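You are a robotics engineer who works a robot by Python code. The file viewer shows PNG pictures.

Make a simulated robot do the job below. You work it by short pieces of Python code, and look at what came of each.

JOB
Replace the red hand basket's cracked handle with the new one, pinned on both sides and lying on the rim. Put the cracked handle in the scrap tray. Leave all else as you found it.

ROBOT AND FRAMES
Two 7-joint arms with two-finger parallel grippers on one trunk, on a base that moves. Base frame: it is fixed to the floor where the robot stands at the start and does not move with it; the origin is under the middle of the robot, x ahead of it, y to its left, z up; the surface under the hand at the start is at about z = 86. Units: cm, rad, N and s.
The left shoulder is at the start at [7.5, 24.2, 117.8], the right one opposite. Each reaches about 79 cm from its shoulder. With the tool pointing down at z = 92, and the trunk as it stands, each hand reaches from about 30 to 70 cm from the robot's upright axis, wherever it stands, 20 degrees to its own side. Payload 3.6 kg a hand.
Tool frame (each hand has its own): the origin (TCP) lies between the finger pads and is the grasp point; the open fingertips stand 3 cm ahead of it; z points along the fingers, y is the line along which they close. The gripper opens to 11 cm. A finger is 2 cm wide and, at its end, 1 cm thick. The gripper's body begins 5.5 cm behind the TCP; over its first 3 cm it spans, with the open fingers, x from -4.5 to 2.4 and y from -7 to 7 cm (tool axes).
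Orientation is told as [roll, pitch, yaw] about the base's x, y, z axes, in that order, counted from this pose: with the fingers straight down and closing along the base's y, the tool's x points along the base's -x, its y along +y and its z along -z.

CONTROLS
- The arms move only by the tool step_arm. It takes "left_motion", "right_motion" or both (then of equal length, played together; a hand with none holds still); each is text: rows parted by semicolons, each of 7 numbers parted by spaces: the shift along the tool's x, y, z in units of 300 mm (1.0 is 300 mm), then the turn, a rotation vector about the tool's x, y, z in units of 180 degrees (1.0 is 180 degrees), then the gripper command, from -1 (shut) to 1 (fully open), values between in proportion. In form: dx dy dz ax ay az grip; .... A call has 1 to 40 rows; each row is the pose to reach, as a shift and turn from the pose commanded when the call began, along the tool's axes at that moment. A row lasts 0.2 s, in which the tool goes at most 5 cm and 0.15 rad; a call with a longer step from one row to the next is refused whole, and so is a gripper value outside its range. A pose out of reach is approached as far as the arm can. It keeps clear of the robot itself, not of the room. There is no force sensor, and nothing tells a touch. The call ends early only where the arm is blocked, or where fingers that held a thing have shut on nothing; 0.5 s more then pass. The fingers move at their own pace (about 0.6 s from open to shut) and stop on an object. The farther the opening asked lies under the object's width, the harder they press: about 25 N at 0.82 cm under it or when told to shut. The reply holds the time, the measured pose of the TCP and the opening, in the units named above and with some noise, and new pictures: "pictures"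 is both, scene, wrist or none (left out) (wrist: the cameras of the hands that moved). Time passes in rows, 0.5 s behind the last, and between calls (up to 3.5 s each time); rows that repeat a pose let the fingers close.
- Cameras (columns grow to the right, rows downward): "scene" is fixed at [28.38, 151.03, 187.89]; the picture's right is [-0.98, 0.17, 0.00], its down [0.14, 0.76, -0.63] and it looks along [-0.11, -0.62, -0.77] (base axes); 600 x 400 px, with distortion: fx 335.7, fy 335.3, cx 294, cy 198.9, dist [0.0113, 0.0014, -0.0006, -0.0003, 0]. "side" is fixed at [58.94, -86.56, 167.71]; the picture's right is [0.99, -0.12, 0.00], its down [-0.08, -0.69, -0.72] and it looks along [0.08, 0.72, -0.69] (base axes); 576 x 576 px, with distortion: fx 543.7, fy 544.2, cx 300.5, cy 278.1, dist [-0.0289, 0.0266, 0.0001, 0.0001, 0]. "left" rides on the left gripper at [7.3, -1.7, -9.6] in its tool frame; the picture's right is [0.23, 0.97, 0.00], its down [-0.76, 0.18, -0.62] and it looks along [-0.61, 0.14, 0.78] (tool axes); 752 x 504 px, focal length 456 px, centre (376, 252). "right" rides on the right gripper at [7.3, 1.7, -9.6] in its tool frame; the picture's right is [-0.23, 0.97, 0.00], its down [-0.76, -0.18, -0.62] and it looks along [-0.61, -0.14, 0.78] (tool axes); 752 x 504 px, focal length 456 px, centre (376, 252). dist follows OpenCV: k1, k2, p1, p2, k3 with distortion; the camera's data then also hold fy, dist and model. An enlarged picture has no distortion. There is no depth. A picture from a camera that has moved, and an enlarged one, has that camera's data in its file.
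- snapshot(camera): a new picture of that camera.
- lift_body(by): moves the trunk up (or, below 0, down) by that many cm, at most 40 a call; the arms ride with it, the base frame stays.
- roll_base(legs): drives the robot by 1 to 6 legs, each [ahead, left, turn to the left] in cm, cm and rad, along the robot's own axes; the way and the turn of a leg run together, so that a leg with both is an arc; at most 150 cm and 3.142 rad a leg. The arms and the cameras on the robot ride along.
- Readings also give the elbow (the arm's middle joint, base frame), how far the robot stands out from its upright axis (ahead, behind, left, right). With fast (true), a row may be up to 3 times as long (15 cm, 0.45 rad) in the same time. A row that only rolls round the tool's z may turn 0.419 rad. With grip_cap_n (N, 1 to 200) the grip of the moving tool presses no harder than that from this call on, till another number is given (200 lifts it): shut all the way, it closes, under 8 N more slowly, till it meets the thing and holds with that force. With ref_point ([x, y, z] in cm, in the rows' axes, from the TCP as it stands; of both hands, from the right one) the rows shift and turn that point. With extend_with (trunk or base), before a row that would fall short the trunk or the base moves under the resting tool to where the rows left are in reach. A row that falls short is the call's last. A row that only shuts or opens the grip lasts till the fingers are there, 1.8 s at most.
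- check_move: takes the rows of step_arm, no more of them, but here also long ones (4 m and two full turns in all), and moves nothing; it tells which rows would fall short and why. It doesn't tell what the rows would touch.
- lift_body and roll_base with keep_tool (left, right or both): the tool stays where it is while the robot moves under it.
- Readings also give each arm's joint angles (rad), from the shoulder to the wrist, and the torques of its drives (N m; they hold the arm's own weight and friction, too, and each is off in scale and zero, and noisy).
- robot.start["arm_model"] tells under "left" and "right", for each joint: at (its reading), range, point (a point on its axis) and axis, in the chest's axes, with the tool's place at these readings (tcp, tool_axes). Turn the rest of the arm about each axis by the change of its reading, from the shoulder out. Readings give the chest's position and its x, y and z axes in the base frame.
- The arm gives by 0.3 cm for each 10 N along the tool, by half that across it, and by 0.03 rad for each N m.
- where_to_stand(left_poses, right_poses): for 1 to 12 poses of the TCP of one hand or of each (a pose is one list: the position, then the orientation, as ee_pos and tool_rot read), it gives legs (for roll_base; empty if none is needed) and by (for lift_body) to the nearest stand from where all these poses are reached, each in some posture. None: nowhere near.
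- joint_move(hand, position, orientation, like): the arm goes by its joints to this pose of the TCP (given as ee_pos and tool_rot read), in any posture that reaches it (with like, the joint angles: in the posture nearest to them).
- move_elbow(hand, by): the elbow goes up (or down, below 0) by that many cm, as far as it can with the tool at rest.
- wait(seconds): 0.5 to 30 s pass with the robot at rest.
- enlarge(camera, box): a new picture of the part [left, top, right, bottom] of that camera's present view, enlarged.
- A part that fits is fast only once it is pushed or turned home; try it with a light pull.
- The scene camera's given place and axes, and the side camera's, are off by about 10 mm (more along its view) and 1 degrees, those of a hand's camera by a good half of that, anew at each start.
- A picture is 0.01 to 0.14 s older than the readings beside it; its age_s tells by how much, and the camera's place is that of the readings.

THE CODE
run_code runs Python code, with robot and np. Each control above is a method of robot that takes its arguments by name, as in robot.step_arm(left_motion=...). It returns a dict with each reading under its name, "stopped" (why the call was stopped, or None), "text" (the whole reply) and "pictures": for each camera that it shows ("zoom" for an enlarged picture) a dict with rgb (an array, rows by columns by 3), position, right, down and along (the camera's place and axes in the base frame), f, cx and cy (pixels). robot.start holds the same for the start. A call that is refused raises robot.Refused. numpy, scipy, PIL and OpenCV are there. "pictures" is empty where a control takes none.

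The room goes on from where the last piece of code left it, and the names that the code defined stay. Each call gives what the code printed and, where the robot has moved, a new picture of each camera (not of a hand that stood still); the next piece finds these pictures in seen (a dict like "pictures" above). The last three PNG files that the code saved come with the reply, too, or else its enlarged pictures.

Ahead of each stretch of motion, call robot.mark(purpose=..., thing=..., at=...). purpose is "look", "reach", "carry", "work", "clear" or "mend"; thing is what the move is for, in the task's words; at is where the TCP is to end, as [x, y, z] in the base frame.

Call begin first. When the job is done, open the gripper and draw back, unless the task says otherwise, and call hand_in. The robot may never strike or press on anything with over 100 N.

Request:
begin()

```text
The code runs in /workdir/runs/start0.
clock: 0.0
left_ee_pos: [43.8, 27.31, 116.99]
left_tool_rot: [0.0, 0.0, 0.001]
left_finger_gap: 10.99
left_joint angles: [2.236, 0.958, -1.632, 1.859, 2.805, -2.306, 1.787]
left_joint torques: [11.77, -3.22, 5.53, -2.87, 0.03, 0.13, -0.19]
left_elbow: [25.23, 48.34, 127.79]
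right_ee_pos: [45.6, -15.65, 117.19]
right_tool_rot: [0.001, 0.0, -0.001]
right_finger_gap: 11.02
right_joint angles: [2.304, 0.621, -1.744, 1.742, -1.768, 2.046, -2.726]
right_joint torques: [14.72, -0.43, 6.0, -3.7, -0.1, 0.02, 0.05]
right_elbow: [30.53, -40.12, 132.42]
trunk travel left (down, up): [-29.4, 46.9]
robot x, y, heading: [-0.02, 0.28, 0.003]
stands out: [51.2, 28.6, 54.7, 46.8]
chest position: [5.46, 0.0, 117.98]
chest axes: [[0.9882, 0.0, -0.1533], [0.0, 1.0, -0.0001], [0.1533, 0.0001, 0.9882]]
at 0 s; pictures: scene, right, left, side
```

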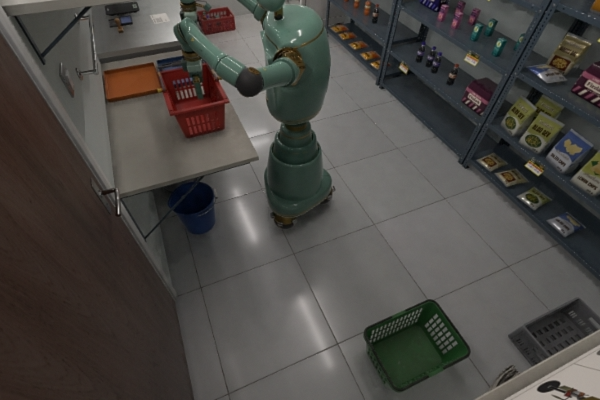

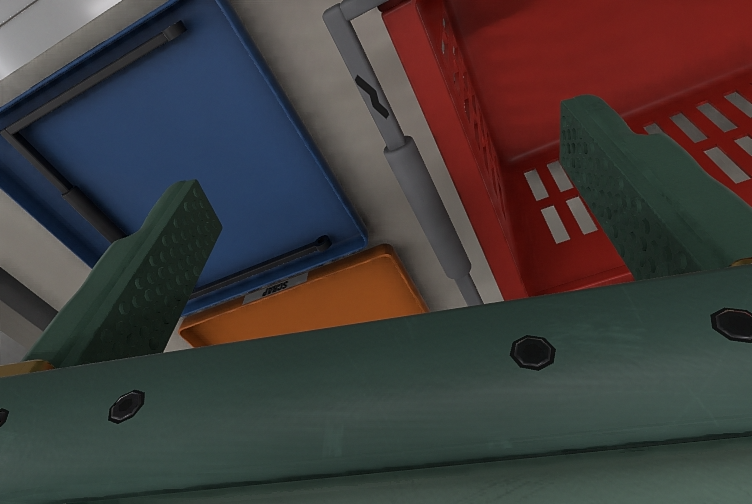

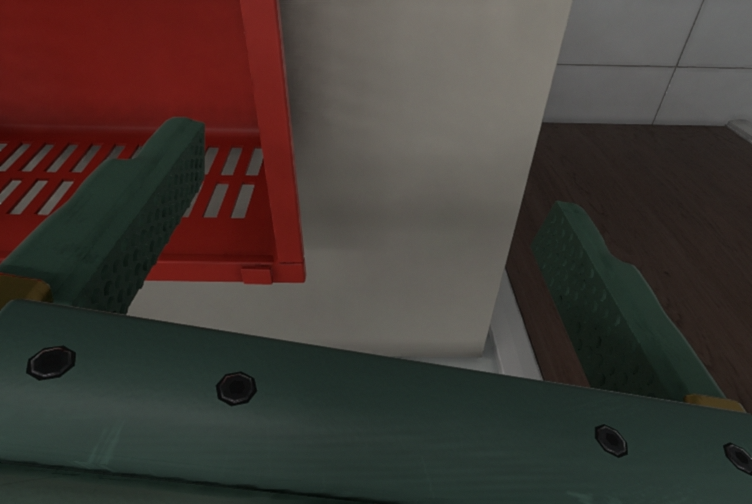

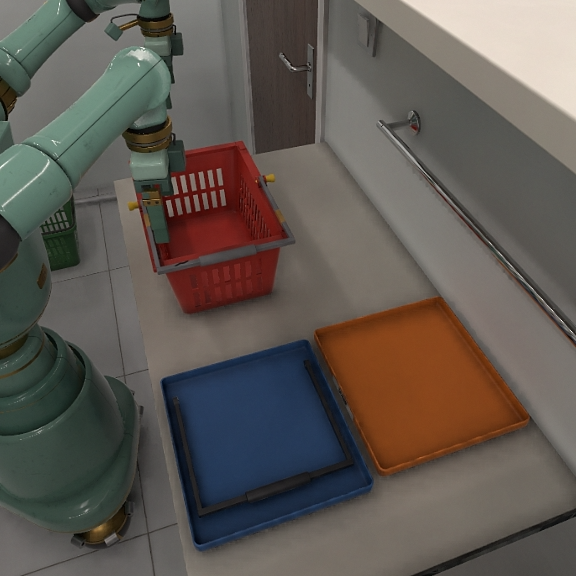

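```python
from PIL import Image
import cv2, json
def save(p,name):
    Image.fromarray(p['rgb'] if isinstance(p,dict) else p).save(name)
print(robot.start.keys())
print(robot.start['arm_model'])
for k,p in robot.start['pictures'].items():
    print(k,{a:b for a,b in p.items() if a!='rgb'})
z=robot.enlarge(camera='side',box=[110,120,320,330])['pictures']['zoom'];save(z,'a.png');print({a:b for a,b in z.items() if a!='rgb'},z['rgb'].shape)
z=robot.enlarge(camera='side',box=[225,145,305,225])['pictures']['zoom'];save(z,'b.png')
z=robot.enlarge(camera='side',box=[150,320,390,560])['pictures']['zoom'];save(z,'c.png')
```

```text
dict_keys(['stopped', 'text', 'clock', 'left_ee_pos', 'left_tool_rot', 'left_finger_gap', 'left_joint angles', 'left_joint torques', 'left_elbow', 'right_ee_pos', 'right_tool_rot', 'right_finger_gap', 'right_joint angles', 'right_joint torques', 'right_elbow', 'trunk travel left (down, up)', 'robot x, y, heading', 'stands out', 'chest position', 'chest axes', 'pictures', 'arm_model'])
{'left': {'at': [2.23577, 0.95766, -1.63171, 1.85825, 2.80544, -2.30488, 1.78704], 'range': [[-1.15192, 2.96706], [-0.40143, 2.56563], [-2.56563, 2.56563], [0.03491, 2.51327], [-2.86234, 2.86234], [-2.86234, 2.86234], [-3.00197, 3.00197]], 'point': [[1.93, 17.36, 0.02], [1.93, 24.16, 0.02], [6.17, 31.82, 3.35], [18.04, 48.01, 12.44], [24.69, 42.61, 16.91], [34.94, 27.28, 23.5], [35.79, 27.28, 18.07]], 'axis': [[0.0, -1.0, -0.0001], [-0.6174, 0.0, 0.7866], [-0.4526, -0.8178, -0.3553], [0.5771, 0.0351, -0.8159], [-0.5235, 0.7827, -0.3366], [-0.9127, 0.1853, 0.3643], [-0.1536, 0.0001, 0.9881]], 'slides': [False, False, False, False, False, False, False], 'tcp': [37.86, 27.28, 4.73], 'tool_axes': [[-0.9881, -0.0007, -0.1536], [-0.0007, 1.0, -0.0002], [0.1536, -0.0001, -0.9881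]]}, 'right': {'at': [2.30296, 0.62116, -1.74358, 1.74131, -1.76819, 2.04465, -2.7262], 'range': [[-1.15192, 2.96706], [-0.40143, 2.56563], [-2.56563, 2.56563], [0.03491, 2.51327], [-2.86234, 2.86234], [-2.86234, 2.86234], [-3.00197, 3.00197]], 'point': [[1.93, -17.37, 0.02], [1.93, -24.18, 0.02], [7.59, -29.63, 5.11], [22.37, -40.0, 17.73], [28.35, -33.09, 20.9], [36.78, -15.7, 24.03], [37.62, -15.7, 18.59]], 'axis': [[0.0, -1.0, -0.0001], [0.6689, 0.0, -0.7434], [0.6045, -0.582, 0.5439], [-0.5846, 0.1397, 0.7992], [0.4308, 0.8882, 0.1598], [-0.269, 0.7922, -0.5478], [0.153, 0.0, -0.9882]], 'slides': [False, False, False, False, False, False, False], 'tcp': [39.69, -15.7, 5.25], 'tool_axes': [[-0.9882, -0.0003, -0.153], [-0.0003, 1.0, 0.0], [0.153, 0.0, -0.9882]]}}
scene {'position': array([ 28.38, 151.03, 187.89]), 'right': array([-0.9846,  0.1746,  0.    ]), 'down': array([ 0.135 ,  0.7614, -0.6341]), 'along': array([-0.1107, -0.6244, -0.7732]), 'f': 335.7, 'cx': 294.0, 'cy': 198.9, 'fy': 335.3, 'dist': array([ 0.0113,  0.0014, -0.0006, -0.0003,  0.    ]), 'model': 'radial', 'age_s': 0.044}
right {'position': array([ 38.39, -13.99, 126.83]), 'right': array([2.259e-01, 9.741e-01, 4.000e-04]), 'down': array([ 0.7625, -0.1771,  0.6224]), 'along': array([ 0.6063, -0.1402, -0.7827]), 'f': 455.7, 'cx': 376.0, 'cy': 252.0, 'age_s': 0.021}
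left {'position': array([ 36.6 ,  25.54, 126.39]), 'right': array([-2.290e-01,  9.734e-01, -5.000e-04]), 'down': array([0.7611, 0.1794, 0.6233]), 'along': array([ 0.6068,  0.1424, -0.7821]), 'f': 455.7, 'cx': 376.0, 'cy': 252.0, 'age_s': 0.021}
side {'position': array([ 58.94, -86.56, 167.71]), 'right': array([ 0.9931, -0.1175,  0.    ]), 'down': array([-0.0814, -0.6881, -0.721 ]), 'along': array([ 0.0847,  0.716 , -0.6929]), 'f': 543.7, 'cx': 300.5, 'cy': 278.1, 'fy': 544.2, 'dist': array([-0.0289,  0.0266,  0.0001,  0.0001,  0.    ]), 'model': 'radial', 'age_s': 0.048}
{'position': array([ 58.94, -86.56, 167.71]), 'right': array([ 0.9931, -0.1175,  0.    ]), 'down': array([-0.0814, -0.6881, -0.721 ]), 'along': array([ 0.0847,  0.716 , -0.6929]), 'f': 1484.1, 'cx': 522.5, 'cy': 433.5, 'age_s': 0.048} (576, 576, 3)
at 0 s; pictures: a.png, b.png, c.png
```

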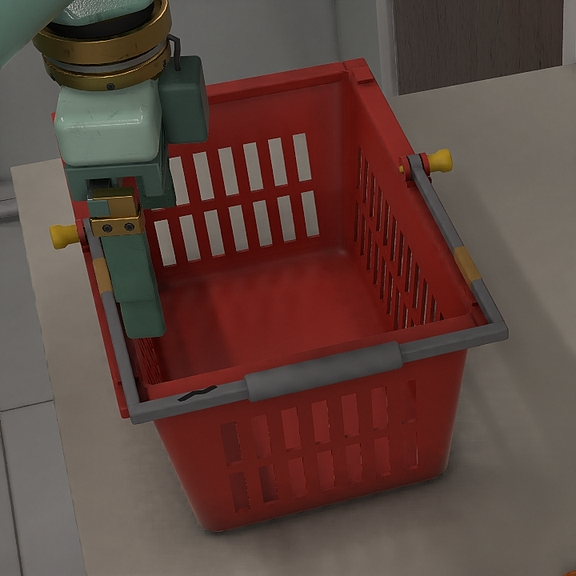

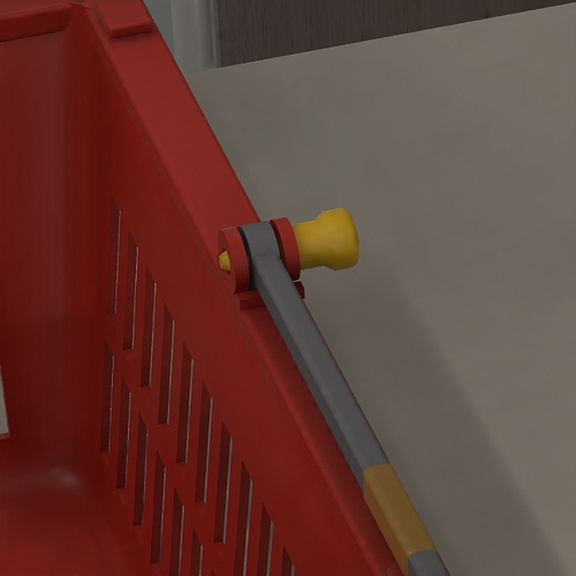

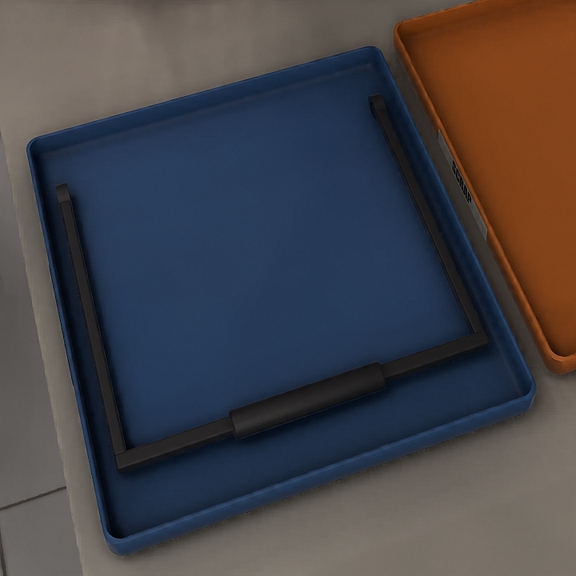

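```python
Z={}
def zoom(cam,box,name):
    z=robot.enlarge(camera=cam,box=box)['pictures']['zoom'];save(z,name+'.png');Z[name]=z;return z
zoom('side',[110,175,170,235],'a')
zoom('scene',[130,30,250,150],'b')
zoom('side',[245,160,285,200],'c')
```

```text
at 0 s; pictures: a.png, b.png, c.png
```

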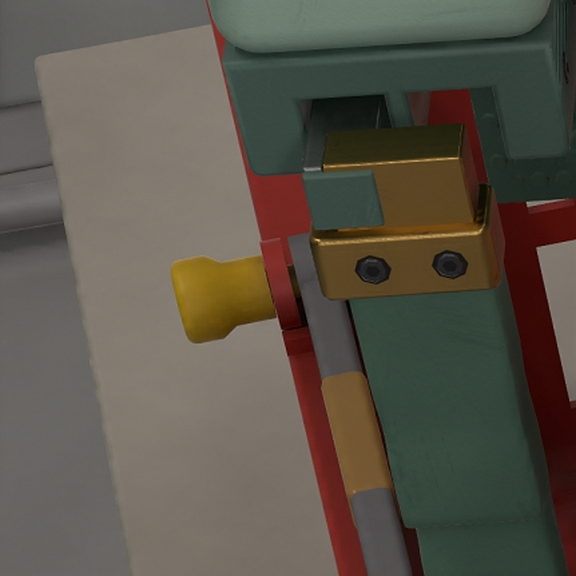

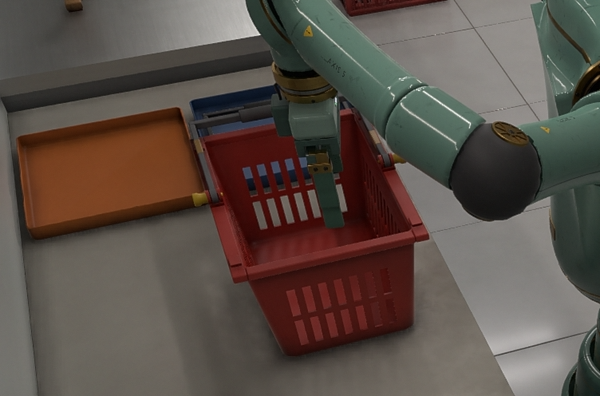

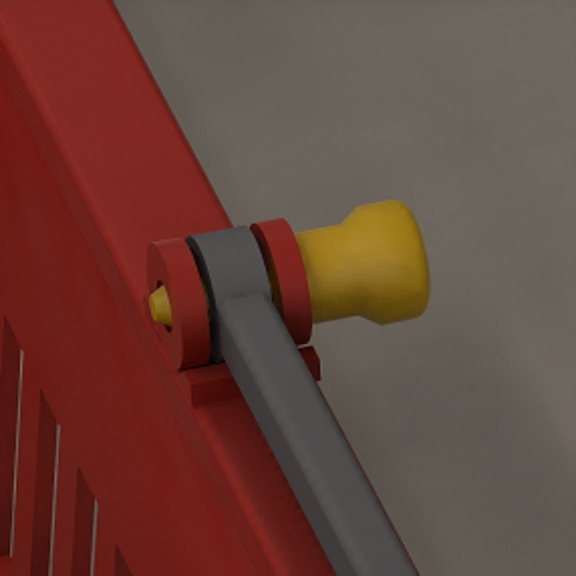

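```python
zoom('scene',[155,55,235,135],'a')
zoom('left',[150,180,330,300],'b')
zoom('right',[280,0,560,320],'c')
for k in 'abc': print({a:b for a,b in Z[k].items() if a!='rgb'},Z[k]['rgb'].shape)
```

```text
{'position': array([ 28.38, 151.03, 187.89]), 'right': array([-0.9846,  0.1746,  0.    ]), 'down': array([ 0.135 ,  0.7614, -0.6341]), 'along': array([-0.1107, -0.6244, -0.7732]), 'f': 1664.6, 'cx': 789.2, 'cy': 711.8, 'age_s': 0.044} (396, 600, 3)
{'position': array([ 36.6 ,  25.54, 126.39]), 'right': array([-2.290e-01,  9.734e-01, -5.000e-04]), 'down': array([0.7611, 0.1794, 0.6233]), 'along': array([ 0.6068,  0.1424, -0.7821]), 'f': 1903.6, 'cx': 944.2, 'cy': 302.1, 'age_s': 0.021} (504, 752, 3)
{'position': array([ 38.39, -13.99, 126.83]), 'right': array([2.259e-01, 9.741e-01, 4.000e-04]), 'down': array([ 0.7625, -0.1771,  0.6224]), 'along': array([ 0.6063, -0.1402, -0.7827]), 'f': 717.7, 'cx': 306.7, 'cy': 396.9, 'age_s': 0.021} (504, 752, 3)
at 0 s; pictures: a.png, b.png, c.png
```

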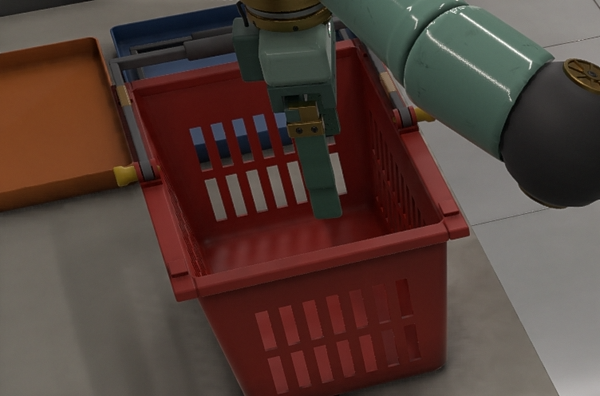

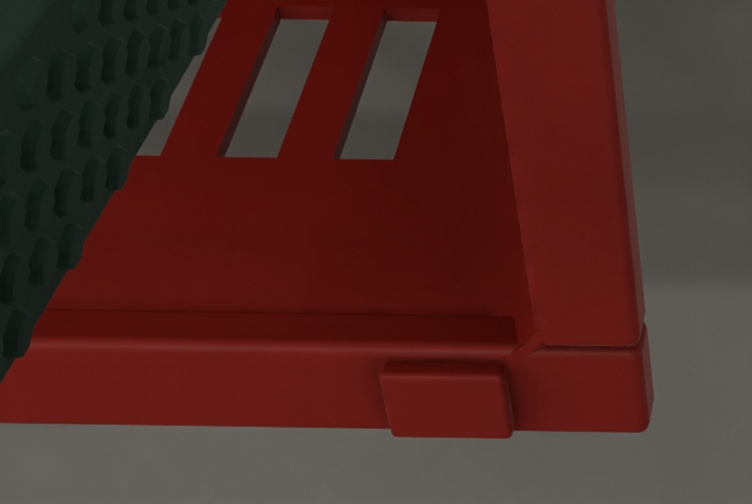

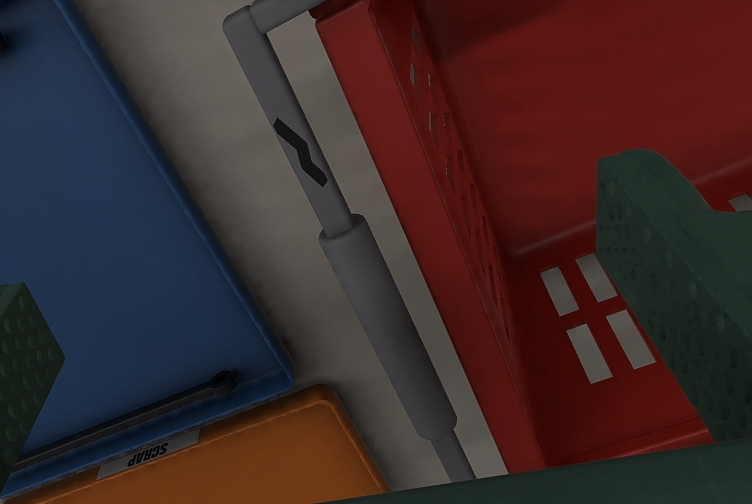

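```python
def ray(p,u,v):
    f=p['f'];fy=p.get('fy',f)
    if 'dist' in p:
        K=np.array([[f,0,p['cx']],[0,fy,p['cy']],[0,0,1]])
        x,y=cv2.undistortPoints(np.array([[[u,v]]],float),K,np.array(p['dist']))[0,0]
    else: x=(u-p['cx'])/f;y=(v-p['cy'])/fy
    d=np.array(p['along'])+x*np.array(p['right'])+y*np.array(p['down'])
    return np.array(p['position'],float),d/np.linalg.norm(d)
def tri(*rs):
    A=np.zeros((3,3));b=np.zeros(3)
    for o,d in rs:
        M=np.eye(3)-np.outer(d,d);A+=M;b+=M@o
    X=np.linalg.solve(A,b)
    return X.round(2),[round(float(np.linalg.norm(np.cross(X-o,d))),2) for o,d in rs]
def onz(p,u,v,z):
    o,d=ray(p,u,v);return (o+d*(z-o[2])/d[2]).round(2)
def proj(p,X):
    q=np.array(X,float)-p['position'];x=q@p['right']/(q@p['along']);y=q@p['down']/(q@p['along'])
    if 'dist' in p:
        k1,k2,p1,p2,k3=p['dist'];r=x*x+y*y;s=1+k1*r+k2*r*r
        x,y=x*s+2*p1*x*y+p2*(r+2*x*x),y*s+p1*(r+2*y*y)+2*p2*x*y
    return np.array([p['cx']+p['f']*x,p['cy']+p.get('fy',p['f'])*y])
S0=robot.start['pictures']
sa=dict(S0['side']);sa.pop('dist');sa.pop('fy');sa.update(f=1484.1,cx=522.5,cy=433.5)
sc,lf,rt=Z['a'],Z['b'],Z['c']
print('far knob end',tri(ray(sa,451,159),ray(sc,116,177)))
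print('far eye',tri(ray(sa,417,166),ray(sc,148,172)))
print('near eye',tri(ray(sa,93,231),ray(sc,405,118)))
print('corner ++',tri(ray(sa,365,59),ray(sc,175,293),ray(lf,646,431)))
print('corner ++ side,left',tri(ray(sa,365,59),ray(lf,646,431)))
print('handle corner near',tri(ray(sa,133,412),ray(rt,226,18)))
print('grip near end',tri(ray(sa,247,386),ray(rt,341,227)))
print('grip far end',tri(ray(sa,400,356),ray(rt,441,432)),tri(ray(sa,400,356),ray(sc,186,50)))
print('handle corner far',tri(ray(sa,508,330),ray(sc,112,58)))
print('new eye near',tri(ray(S0['side'],176.5,402),ray(S0['right'],176,30)))
print('new eye far',tri(ray(S0['side'],307,364.5),ray(S0['right'],323,243)))
for n,(u,v) in dict(tb1=(114,181),tb2=(322,143),tb3=(186,575),bb=(187,313),bb2=(272,293),bl1=(162,379),bl2=(308,340),bl3=(372,487),bl4=(197,546),o1=(315,331),o2=(440,297),o3=(528,421),o4=(381,470)).items(): print(n,onz(S0['side'],u,v,86),onz(S0['side'],u,v,88))
```

```text
far knob end (array([ 64.81,  11.26, 103.2 ]), [0.12, 0.12])
far eye (array([ 62.11,  10.77, 103.09]), [0.14, 0.14])
near eye (array([ 38.54,   5.41, 102.91]), [0.48, 0.48])
corner ++ (array([ 59.02,  26.68, 102.47]), [0.96, 1.04, 1.08])
corner ++ side,left (array([ 58.58,  25.79, 103.65]), [0.5, 0.5])
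handle corner near (array([ 42.39, -16.95, 104.76]), [0.47, 0.47])
grip near end (array([ 49.4 , -15.06, 104.34]), [0.46, 0.46])
grip far end (array([ 59.46, -12.85, 104.04]), [0.25, 0.25]) (array([ 59.74, -10.93, 102.67]), [0.11, 0.11])
handle corner far (array([ 66.86,  -9.78, 103.17]), [0.18, 0.18])
new eye near (array([ 43.58, -31.55,  87.09]), [0.23, 0.23])
new eye far (array([ 67.01, -26.38,  87.08]), [0.34, 0.34])
tb1 [23.76 40.95 86.  ] [24.62 37.83 88.  ]
tb2 [81.89 53.84 86.  ] [81.33 50.4  88.  ]
tb3 [ 46.14 -59.32  86.  ] [ 46.45 -59.99  88.  ]
bb [44.78 -9.58 86.  ] [ 45.12 -11.47  88.  ]
bb2 [62.43 -5.92 86.  ] [62.34 -7.89 88.  ]
bl1 [ 40.75 -25.48  86.  ] [ 41.2  -26.98  88.  ]
bl2 [ 68.34 -19.49  86.  ] [ 68.11 -21.13  88.  ]
bl3 [ 74.46 -49.92  86.  ] [ 74.08 -50.82  88.  ]
bl4 [ 47.59 -55.61  86.  ] [ 47.87 -56.36  88.  ]
o1 [ 70.   -17.38  86.  ] [ 69.73 -19.08  88.  ]
o2 [ 97.31 -11.24  86.  ] [ 96.37 -13.08  88.  ]
o3 [103.44 -41.7   86.  ] [102.35 -42.8   88.  ]
o4 [ 76.47 -47.34  86.  ] [ 76.05 -48.3   88.  ]
at 0 s; pictures: none, as the robot has not moved
```

```python
from scipy.spatial.transform import Rotation as Rot
from scipy.optimize import least_squares
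R0=np.diag([-1.,1,-1])
def Rof(rpy): return Rot.from_euler('xyz',rpy).as_matrix()@R0
def rpyof(R): return Rot.from_matrix(R@R0.T).as_euler('xyz')
th=0.218
Lp=[[36,4.8,105,0,0,th],[32,4,105,0,0,th],[64.5,11,105,0,0,th],[68,11.8,105,0,0,th],[47,35,89.2,0,0,th]]
Rp=[[54.5,-13.5,106,0,0,th],[60,-50.5,89.5,0,0,th]]
for extra in ([],[[75.7,-33,89.5,0,0,th-np.pi/2]],[[88.3,-41,89.5,0,-0.6,th]],[[88.3,-41,89.5,0,0,th]]):
    r=robot.where_to_stand(left_poses=Lp,right_poses=Rp+extra);print(extra,r['text'])
    r=robot.where_to_stand(right_poses=Rp+extra);print('  right only',r['text'])
print(robot.where_to_stand(left_poses=Lp)['text'])
zoom('scene',[150,60,370,240],'a');zoom('side',[0,280,290,570],'b')
```

```text
[] legs: [[7.5, -7.5, 0.0]]
by: -10.0
  right only legs: [[7.5, -7.5, 0.0]]
by: -10.0
[[75.7, -33, 89.5, 0, 0, -1.3527963267948966]] legs: [[7.5, -7.5, 0.0]]
by: -10.0
  right only legs: [[15.0, -7.5, 0.0], [0.0, 0.0, 0.262]]
by: 0.0
[[88.3, -41, 89.5, 0, -0.6, 0.218]] legs: [[7.5, -15.0, 0.0]]
by: -20.0
  right only legs: [[15.0, -15.0, 0.0], [0.0, 0.0, 0.524]]
by: 0.0
[[88.3, -41, 89.5, 0, 0, 0.218]] legs: None
by: None
  right only legs: [[15.0, -22.5, 0.0], [0.0, 0.0, 0.524]]
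by: -10.0
legs: [[7.5, -7.5, 0.0]]
by: -10.0
at 0 s; pictures: scene, side, a.png, b.png
```

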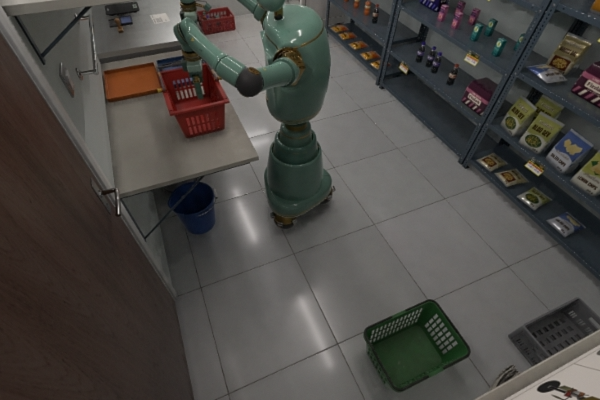

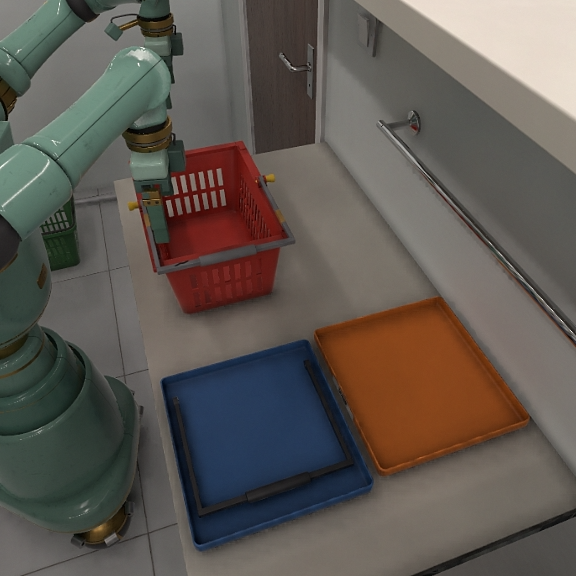

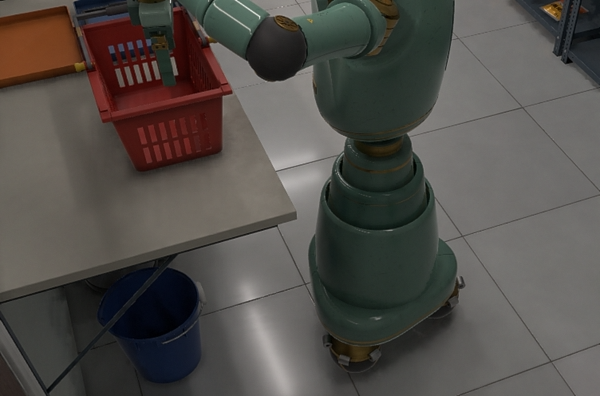

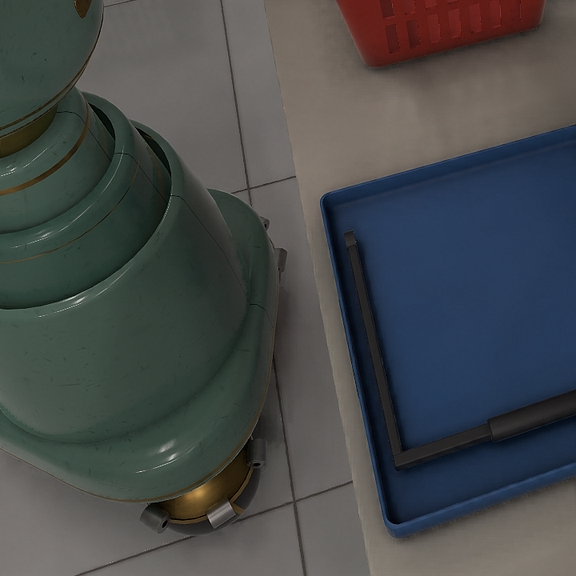

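```python
r=robot.snapshot(camera='left');print(r.keys(),r['text'])
for i in range(5):
    p=robot.snapshot(camera='left')['pictures']['left'];print(p['position'],p['along'],p['right'])
CMD={h:[np.array(robot.start[h+'_ee_pos'],float),Rof(robot.start[h+'_tool_rot'])] for h in('left','right')}
def rowtxt(h,poses):
    P0,Rr=CMD[h];out=[]
    for P,R,g in poses:
        d=Rr.T@(np.array(P)-P0)/30;a=Rot.from_matrix(Rr.T@R).as_rotvec()/np.pi
        out.append(' '.join('%.5f'%x for x in [*d,*a,g]))
    return '; '.join(out)
def Rz(a): return Rot.from_euler('z',a).as_matrix()
def chk(h,poses,stand=(0,0,0)):
    Q=Rz(-stand[2]);t=np.array([stand[0],stand[1],0])
    ps=[(Q@(np.array(p[:3])-t),Q@Rof(p[3:6]),0) for p in poses]
    return robot.check_move(**{h+'_motion':rowtxt(h,ps)})
for st in [(0,0,0),(8,-6,0),(9,-4,0.1),(10,0,0.218),(10,-8,0)]:
    print(st)
    print(' L',chk('left',[[36,4.8,113,0,0,th]]+Lp,st)['text'])
    print(' R',chk('right',[Rp[0],[75.7,-33,89.5,0,0,th-np.pi/2],Rp[1],Rp[0]],st)['text'])
```

```text
dict_keys(['stopped', 'text', 'taken', 'pictures']) taken
[ 36.6   25.54 126.39] [ 0.6068  0.1424 -0.7821] [-2.290e-01  9.734e-01 -5.000e-04]
[ 36.6   25.54 126.39] [ 0.6068  0.1424 -0.7821] [-2.290e-01  9.734e-01 -5.000e-04]
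[ 36.6   25.54 126.39] [ 0.6068  0.1424 -0.7821] [-2.290e-01  9.734e-01 -5.000e-04]
[ 36.6   25.54 126.39] [ 0.6068  0.1424 -0.7821] [-2.290e-01  9.734e-01 -5.000e-04]
[ 36.6   25.54 126.39] [ 0.6068  0.1424 -0.7821] [-2.290e-01  9.734e-01 -5.000e-04]
(0, 0, 0)
 L left hand would fall short: row 5 (row 5: the arm is stretched; short by 1.7 cm and 0.0 rad; another posture of the arm reaches the last pose; with extend_with the robot looks for a place from which the rows are in reach)
 R right hand would fall short: row 2, 3, 4 (row 2: the arm is stretched; short by 12.6 cm and 0.593 rad; another posture of the arm reaches the last pose; with extend_with the robot looks for a place from which the rows are in reach)
(8, -6, 0)
 L left hand would fall short: row 3 (row 3: joint 4 at its end (1 is at the shoulder); short by 2.9 cm and 0.0 rad; another posture of the arm reaches the last pose; with extend_with the robot looks for a place from which the rows are in reach)
 R right hand would fall short: row 2, 3, 4 (row 2: the arm is stretched; short by 1.0 cm and 0.035 rad; another posture of the arm reaches the last pose; with extend_with the robot looks for a place from which the rows are in reach)
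(9, -4, 0.1)
 L left hand would fall short: row 2, 3 (row 2: the arm would meet the robot's body; short by 0.9 cm and 0.0 rad; another posture of the arm reaches the last pose; with extend_with the robot looks for a place from which the rows are in reach)
 R right hand would fall short: row 3, 4 (row 3: joint 3, 7 at its end (1 is at the shoulder); short by 5.7 cm and 0.384 rad; another posture of the arm reaches the last pose; with extend_with the robot looks for a place from which the rows are in reach)
(10, 0, 0.218)
 L left hand would fall short: row 2, 3, 4 (row 2: the arm would meet the robot's body; short by 3.7 cm and 0.0 rad; another posture of the arm reaches the last pose; with extend_with the robot looks for a place from which the rows are in reach)
 R right hand would fall short: row 3, 4 (row 3: joint 7 at its end (1 is at the shoulder); short by 7.5 cm and 0.506 rad; another posture of the arm reaches the last pose; with extend_with the robot looks for a place from which the rows are in reach)
(10, -8, 0)
 L left hand would fall short: row 2, 3, 4 (row 2: joint 4 at its end (1 is at the shoulder); short by 4.1 cm and 0.0 rad; another posture of the arm reaches the last pose; with extend_with the robot looks for a place from which the rows are in reach)
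 R right hand would fall short: row 3, 4 (row 3: joint 7 at its end (1 is at the shoulder); short by 3.9 cm and 0.279 rad; another posture of the arm reaches the last pose; with extend_with the robot looks for a place from which the rows are in reach)
at 0 s; pictures: scene, side
```

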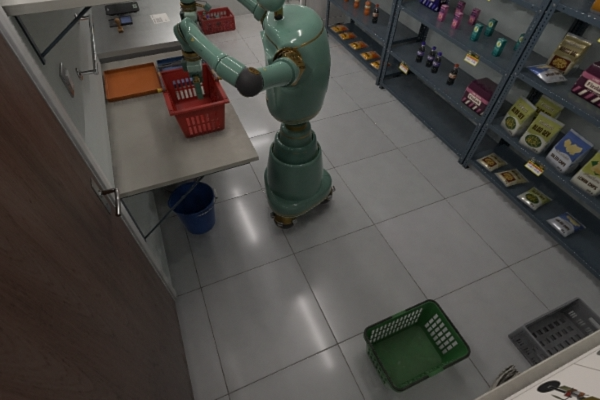

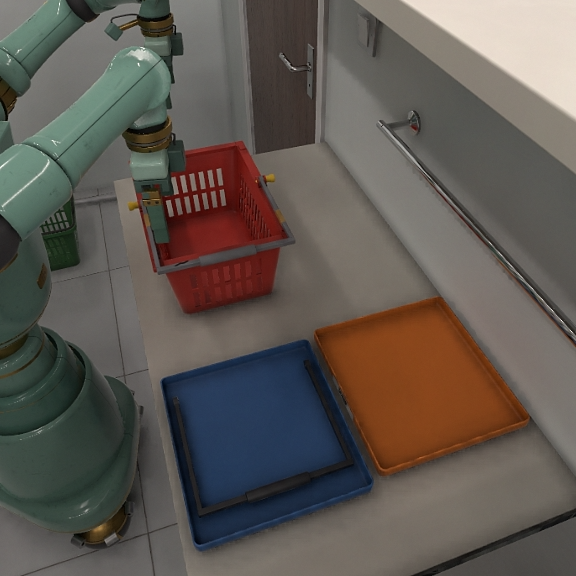

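```python
U=np.array([np.cos(th),np.sin(th),0]);V=np.array([-np.sin(th),np.cos(th),0]);W=np.array([0,0,1.])
o,d=ray(S0['side'],414,122);print('rail mount',o+d*(91.7-o@U)/(d@U), tri(ray(S0['side'],414,122),ray(S0['scene'],79,73)),tri(ray(S0['side'],381,124),ray(S0['scene'],96,72)))
Ls=[[35.9,4.8,112,0,0,th],[35.9,4.8,105,0,0,th],[32.6,4.1,105,0,0,th],[32,30,107,0,0,th],[45,36,89,0,0,th],[45,36,111,0,0,th],[64.6,11.2,111,0,0,th],[64.6,11.2,105,0,0,th],[68,12,105,0,0,th]]
def Rs(y0): return [[54.5,-13.5,112,0,0,y0],[54.5,-13.5,105.5,0,0,y0],[56,-20,109,0,0,y0],[76.1,-33,95,0,0,y0-np.pi/2],[76.1,-33,89.6,0,0,y0-np.pi/2],[76.1,-33,95,0,0,y0-np.pi/2],[60,-50.5,95,0,0,y0],[60,-50.5,89.5,0,0,y0],[58,-45,108,0,0,y0],[54.5,-13.5,108,0,0,y0],[54.5,-13.5,105.5,0,0,y0]]
for st in [(7,0,0),(7,-3,0),(8,-2,0),(9,0,0),(6,-3,0.1),(7,0,0.1),(7,-3,0.07),(5,-3,0.15),(6,0,0.15),(5,-8,0.15)]:
    print(st)
    print(' L',chk('left',Ls,st)['text'][:150])
    print(' R',chk('right',Rs(th),st)['text'][:150])
```

```text
rail mount [ 92.30292936   7.31329504 116.47857508] (array([ 92.97,  10.62, 114.26]), [0.65, 0.65]) (array([ 86.32,  10.92, 114.16]), [0.55, 0.55])
(7, 0, 0)
 L left hand would fall short: row 3, 4, 5 (row 3: the arm would meet the robot's body; short by 2.7 cm and 0.0 rad; another posture of the arm reaches t
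 R right hand would fall short: row 4, 5, 6, 7, 8, 9, 10 (row 4: the arm is stretched; short by 2.4 cm and 0.14 rad; another posture of the arm reaches t
(7, -3, 0)
 L left hand would fall short: row 3, 4, 5, 6 (row 3: the arm would meet the robot's body; short by 2.3 cm and 0.0 rad; another posture of the arm reache
 R right hand would fall short: row 4, 5, 6, 7, 8, 9, 10 (row 4: the arm is stretched; short by 1.9 cm and 0.105 rad; another posture of the arm reaches 
(8, -2, 0)
 L left hand would fall short: row 3, 4, 5, 6 (row 3: the arm would meet the robot's body; short by 3.4 cm and 0.0 rad; another posture of the arm reache
 R right hand would fall short: row 4, 5, 6, 7, 8, 9, 10 (row 4: the arm is stretched; short by 0.9 cm and 0.035 rad; another posture of the arm reaches 
(9, 0, 0)
 L left hand would fall short: row 2, 3, 4, 5 (row 2: the arm would meet the robot's body; short by 2.5 cm and 0.0 rad; another posture of the arm reache
 R right hand would fall short: row 5, 6, 7, 8, 9, 10 (row 5: the arm is stretched; short by 2.8 cm and 0.0 rad; another posture of the arm reaches the l
(6, -3, 0.1)
 L left hand would fall short: row 3, 4, 5 (row 3: the arm would meet the robot's body; short by 1.3 cm and 0.0 rad; another posture of the arm reaches t
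 R right hand would fall short: row 4, 5, 6, 7, 8, 9, 10 (row 4: the arm is stretched; short by 0.3 cm and 0.017 rad; another posture of the arm reaches 
(7, 0, 0.1)
 L left hand would fall short: row 3, 4, 5 (row 3: the arm would meet the robot's body; short by 2.7 cm and 0.0 rad; another posture of the arm reaches t
 R right hand would fall short: row 5, 7, 8, 9, 10 (row 5: the arm is stretched; short by 1.0 cm and 0.0 rad; another posture of the arm reaches the last
(7, -3, 0.07)
 L left hand would fall short: row 3, 4, 5 (row 3: the arm would meet the robot's body; short by 2.3 cm and 0.0 rad; another posture of the arm reaches t
 R right hand would fall short: row 5, 6, 7, 8, 9, 10 (row 5: the arm is stretched; short by 2.8 cm and 0.0 rad; another posture of the arm reaches the l
(5, -3, 0.15)
 L every row is in reach
 R right hand would fall short: row 5, 6, 7, 8, 9, 10 (row 5: the arm is stretched; short by 5.4 cm and 0.0 rad; another posture of the arm reaches the l
(6, 0, 0.15)
 L left hand would fall short: row 3, 4 (row 3: the arm would meet the robot's body; short by 1.7 cm and 0.0 rad; another posture of the arm reaches the 
 R right hand would fall short: row 5, 7, 8, 9, 10 (row 5: the arm is stretched; short by 0.9 cm and 0.0 rad; another posture of the arm reaches the last
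(5, -8, 0.15)
 L every row is in reach
 R right hand would fall short: row 5, 7, 8, 9, 10 (row 5: the arm is stretched; short by 1.8 cm and 0.0 rad; another posture of the arm reaches the last
at 0 s; pictures: scene, side
```

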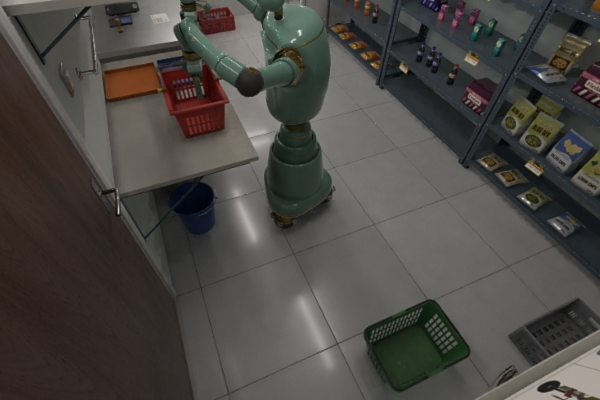

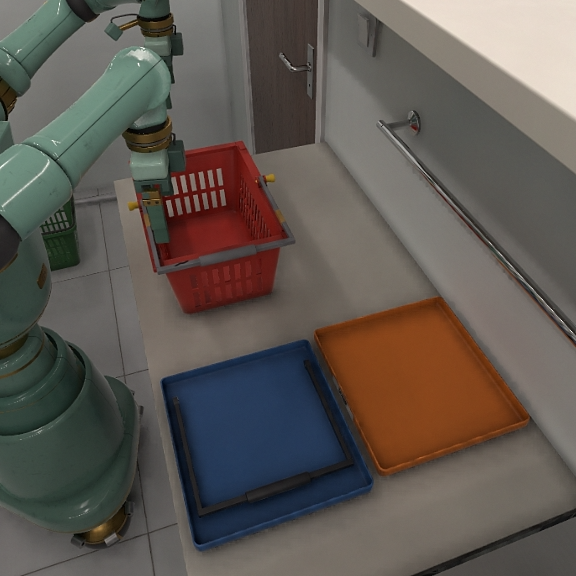

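```python
import time
def hires(cam,box,s):
    "mosaic of enlarged pictures -> undistorted pinhole picture, s times the camera's scale"
    base=robot.snapshot(camera=cam)['pictures'][cam];H,Wd=base['rgb'].shape[:2]
    l,t,r,b=box;tw,thh=Wd/s,H/s
    nx=int(np.ceil((r-l)/(tw*0.93)));ny=int(np.ceil((b-t)/(thh*0.93)))
    f=base['f']*s;cx=(base['cx']-l)*s;cy=(base['cy']-t)*s;ow,oh=int((r-l)*s),int((b-t)*s)
    acc=np.zeros((oh,ow,3),np.float32);wt=np.zeros((oh,ow),np.float32)
    for i in range(nx):
        for j in range(ny):
            x=np.clip(l+(i+.5)*(r-l)/nx,tw/2,Wd-tw/2);y=np.clip(t+(j+.5)*(b-t)/ny,thh/2,H-thh/2)
            z=robot.enlarge(camera=cam,box=[int(round(v)) for v in(x-tw/2,y-thh/2,x+tw/2,y+thh/2)])['pictures']['zoom']
            k=f/z['f'];M=np.array([[k,0,cx-.5-k*(z['cx']-.5)],[0,k,cy-.5-k*(z['cy']-.5)]])
            acc+=cv2.warpAffine(z['rgb'].astype(np.float32),M,(ow,oh));wt+=cv2.warpAffine(np.ones(z['rgb'].shape[:2],np.float32),M,(ow,oh))
    out={k:np.array(z[k]) for k in('position','right','down','along')}
    out.update(f=f,cx=cx,cy=cy,rgb=(acc/np.maximum(wt,1e-3)[...,None]).clip(0,255).astype(np.uint8),cam=cam);return out
def crop(p,box,k=1,g=0.7):
    l,t,r,b=box;q=dict(p);im=cv2.resize(p['rgb'][t:b,l:r],None,fx=k,fy=k,interpolation=cv2.INTER_CUBIC if k>=1 else cv2.INTER_AREA)
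    q.update(rgb=(255*(im/255.)**g).astype(np.uint8),f=p['f']*k,cx=(p['cx']-l)*k,cy=(p['cy']-t)*k);return q
t0=time.time()
H={}
H['L0']=hires('left',[0,0,752,420],3);H['R0']=hires('right',[0,0,752,420],3)
H['S0']=hires('side',[110,130,310,325],6);H['S0t']=hires('side',[150,285,540,555],4);H['C0']=hires('scene',[140,55,240,145],6)
print(time.time()-t0)
save(crop(H['S0'],[0,0,1200,1170]),'a.png');save(crop(H['L0'],[300,300,700,800],2,0.55),'b.png');save(crop(H['L0'],[1550,550,1950,1050],2,0.55),'c.png')
```

```text
26.063766717910767
at 0 s; pictures: a.png, b.png, c.png
```

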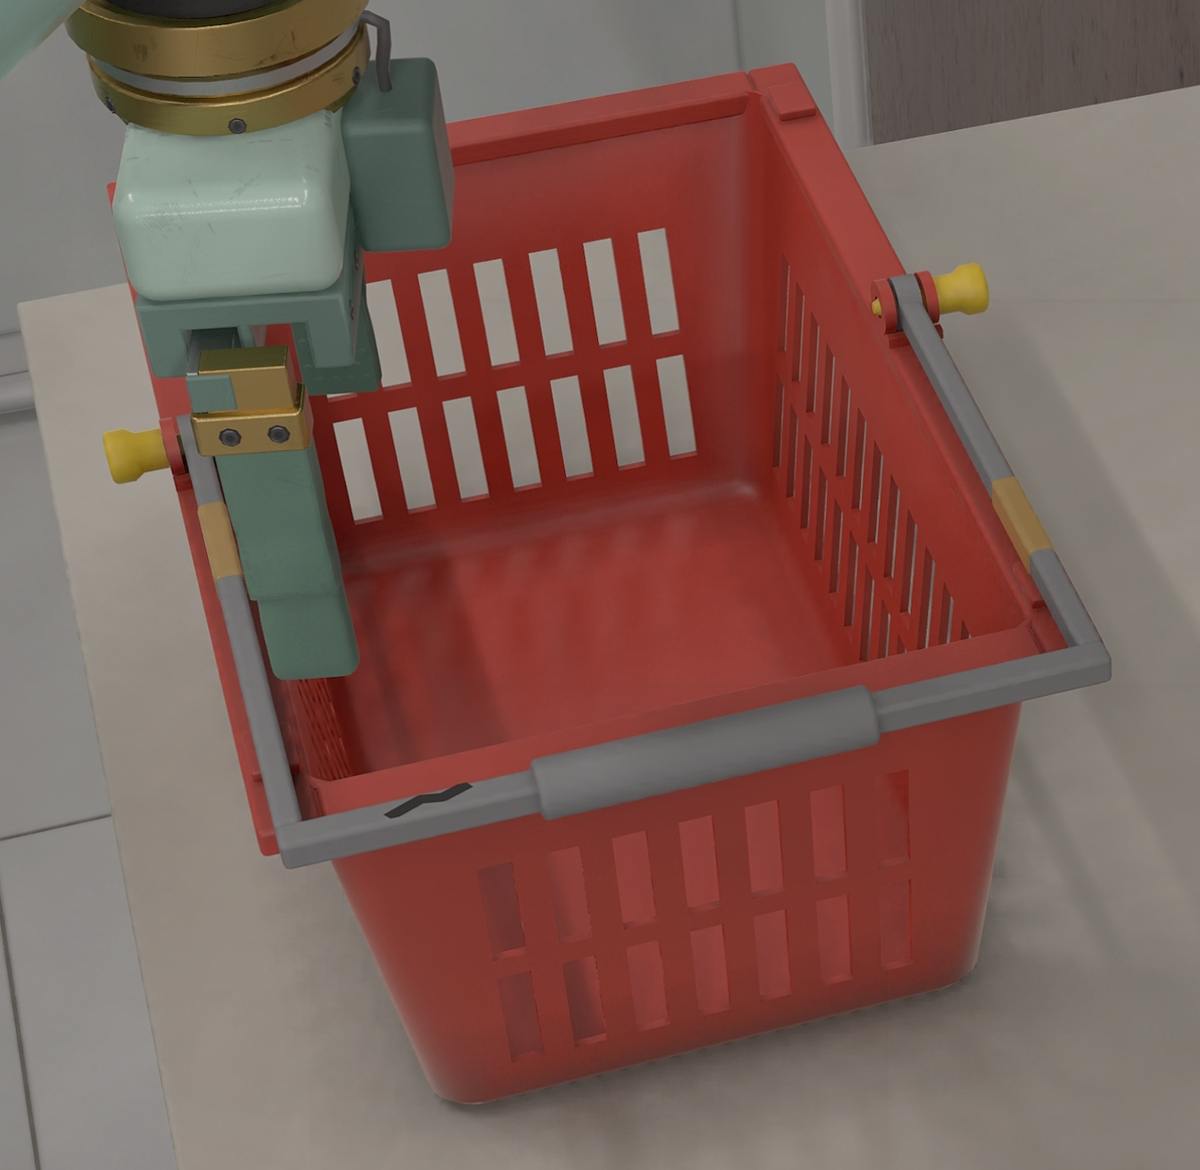

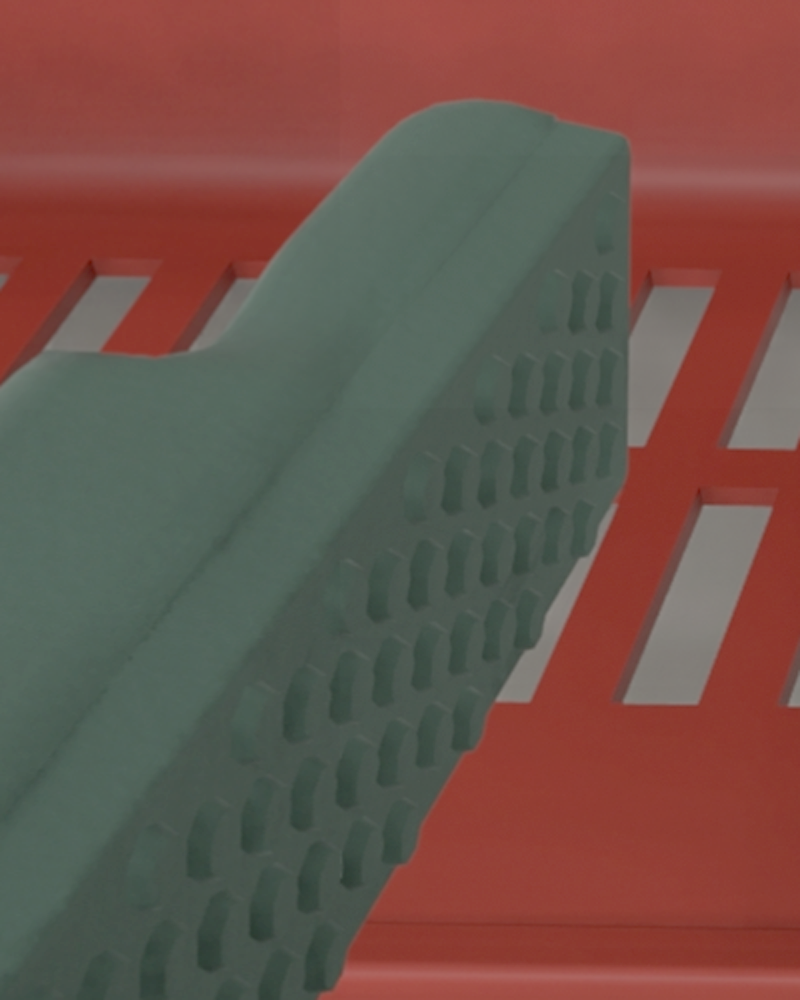

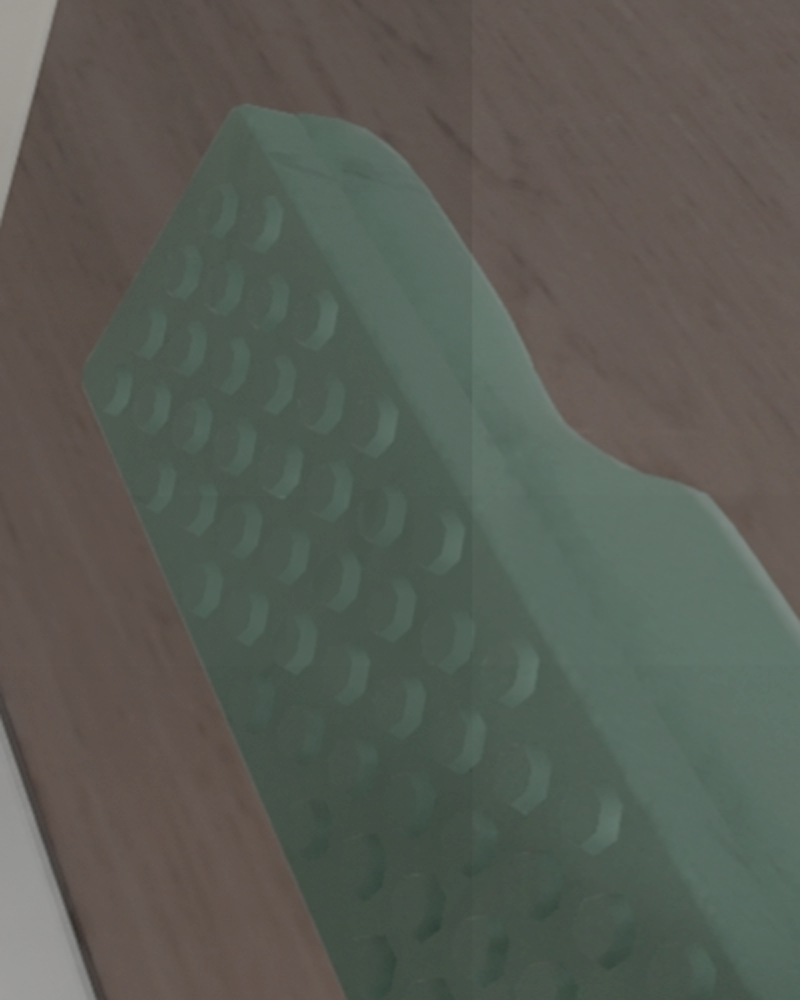

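```python
def camR(p): 
    M=np.array([p['right'],p['down'],p['along']]).T;u,s,vt=np.linalg.svd(M);return u@vt
NOM={}
for h,k,y in(('left','L0',-1.7),('right','R0',1.7)):
    Rt=Rof(robot.start[h+'_tool_rot']);print(Rt.T@(H[k]['position']-robot.start[h+'_ee_pos']),(Rt.T@camR(H[k])).T.round(4))
    c=np.array([7.3,y,-9.6]);NOM[h]=(c,Rt.T@camR(H[k]))
def toolcam(p,h,E=None):
    c,M=(E or NOM)[h];q=dict(p);q.update(position=c,right=M[:,0],down=M[:,1],along=M[:,2]);return q
b=crop(H['L0'],[300,300,700,800],2,0.55);c=crop(H['L0'],[1550,550,1950,1050],2,0.55)
for x in(1,-1): print(proj(toolcam(b,'left'),[x,-5.5,3]),proj(toolcam(c,'left'),[x,5.5,3]))
rb=crop(H['R0'],[400,480,800,880],2,0.55);rc=crop(H['R0'],[1600,230,2000,630],2,0.55)
for x in(1,-1): print(proj(toolcam(rb,'right'),[x,-5.5,3]),proj(toolcam(rc,'right'),[x,5.5,3]))
save(rb,'a.png');save(rc,'b.png');save(crop(H['R0'],[0,0,1700,1150],1,0.55),'c.png')
```

```text
[ 7.2017664  -1.76279912 -9.4       ] [[ 2.281e-01  9.736e-01  5.000e-04]
 [-7.613e-01  1.786e-01 -6.233e-01]
 [-6.069e-01  1.418e-01  7.820e-01]]
[ 7.21165639  1.66242834 -9.63834239] [[-2.249e-01  9.744e-01  5.000e-04]
 [-7.626e-01 -1.757e-01 -6.225e-01]
 [-6.065e-01 -1.404e-01  7.826e-01]]
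[588.30239418 134.56307184] [193.98518795  82.60070281]
[591.71296066 490.39607879] [ 36.4216743  369.37924861]
[415.41363641 221.83160543] [122.06428046 281.13581943]
[572.09559855 509.20326119] [117.66742474 636.63976501]
at 0 s; pictures: a.png, b.png, c.png
```

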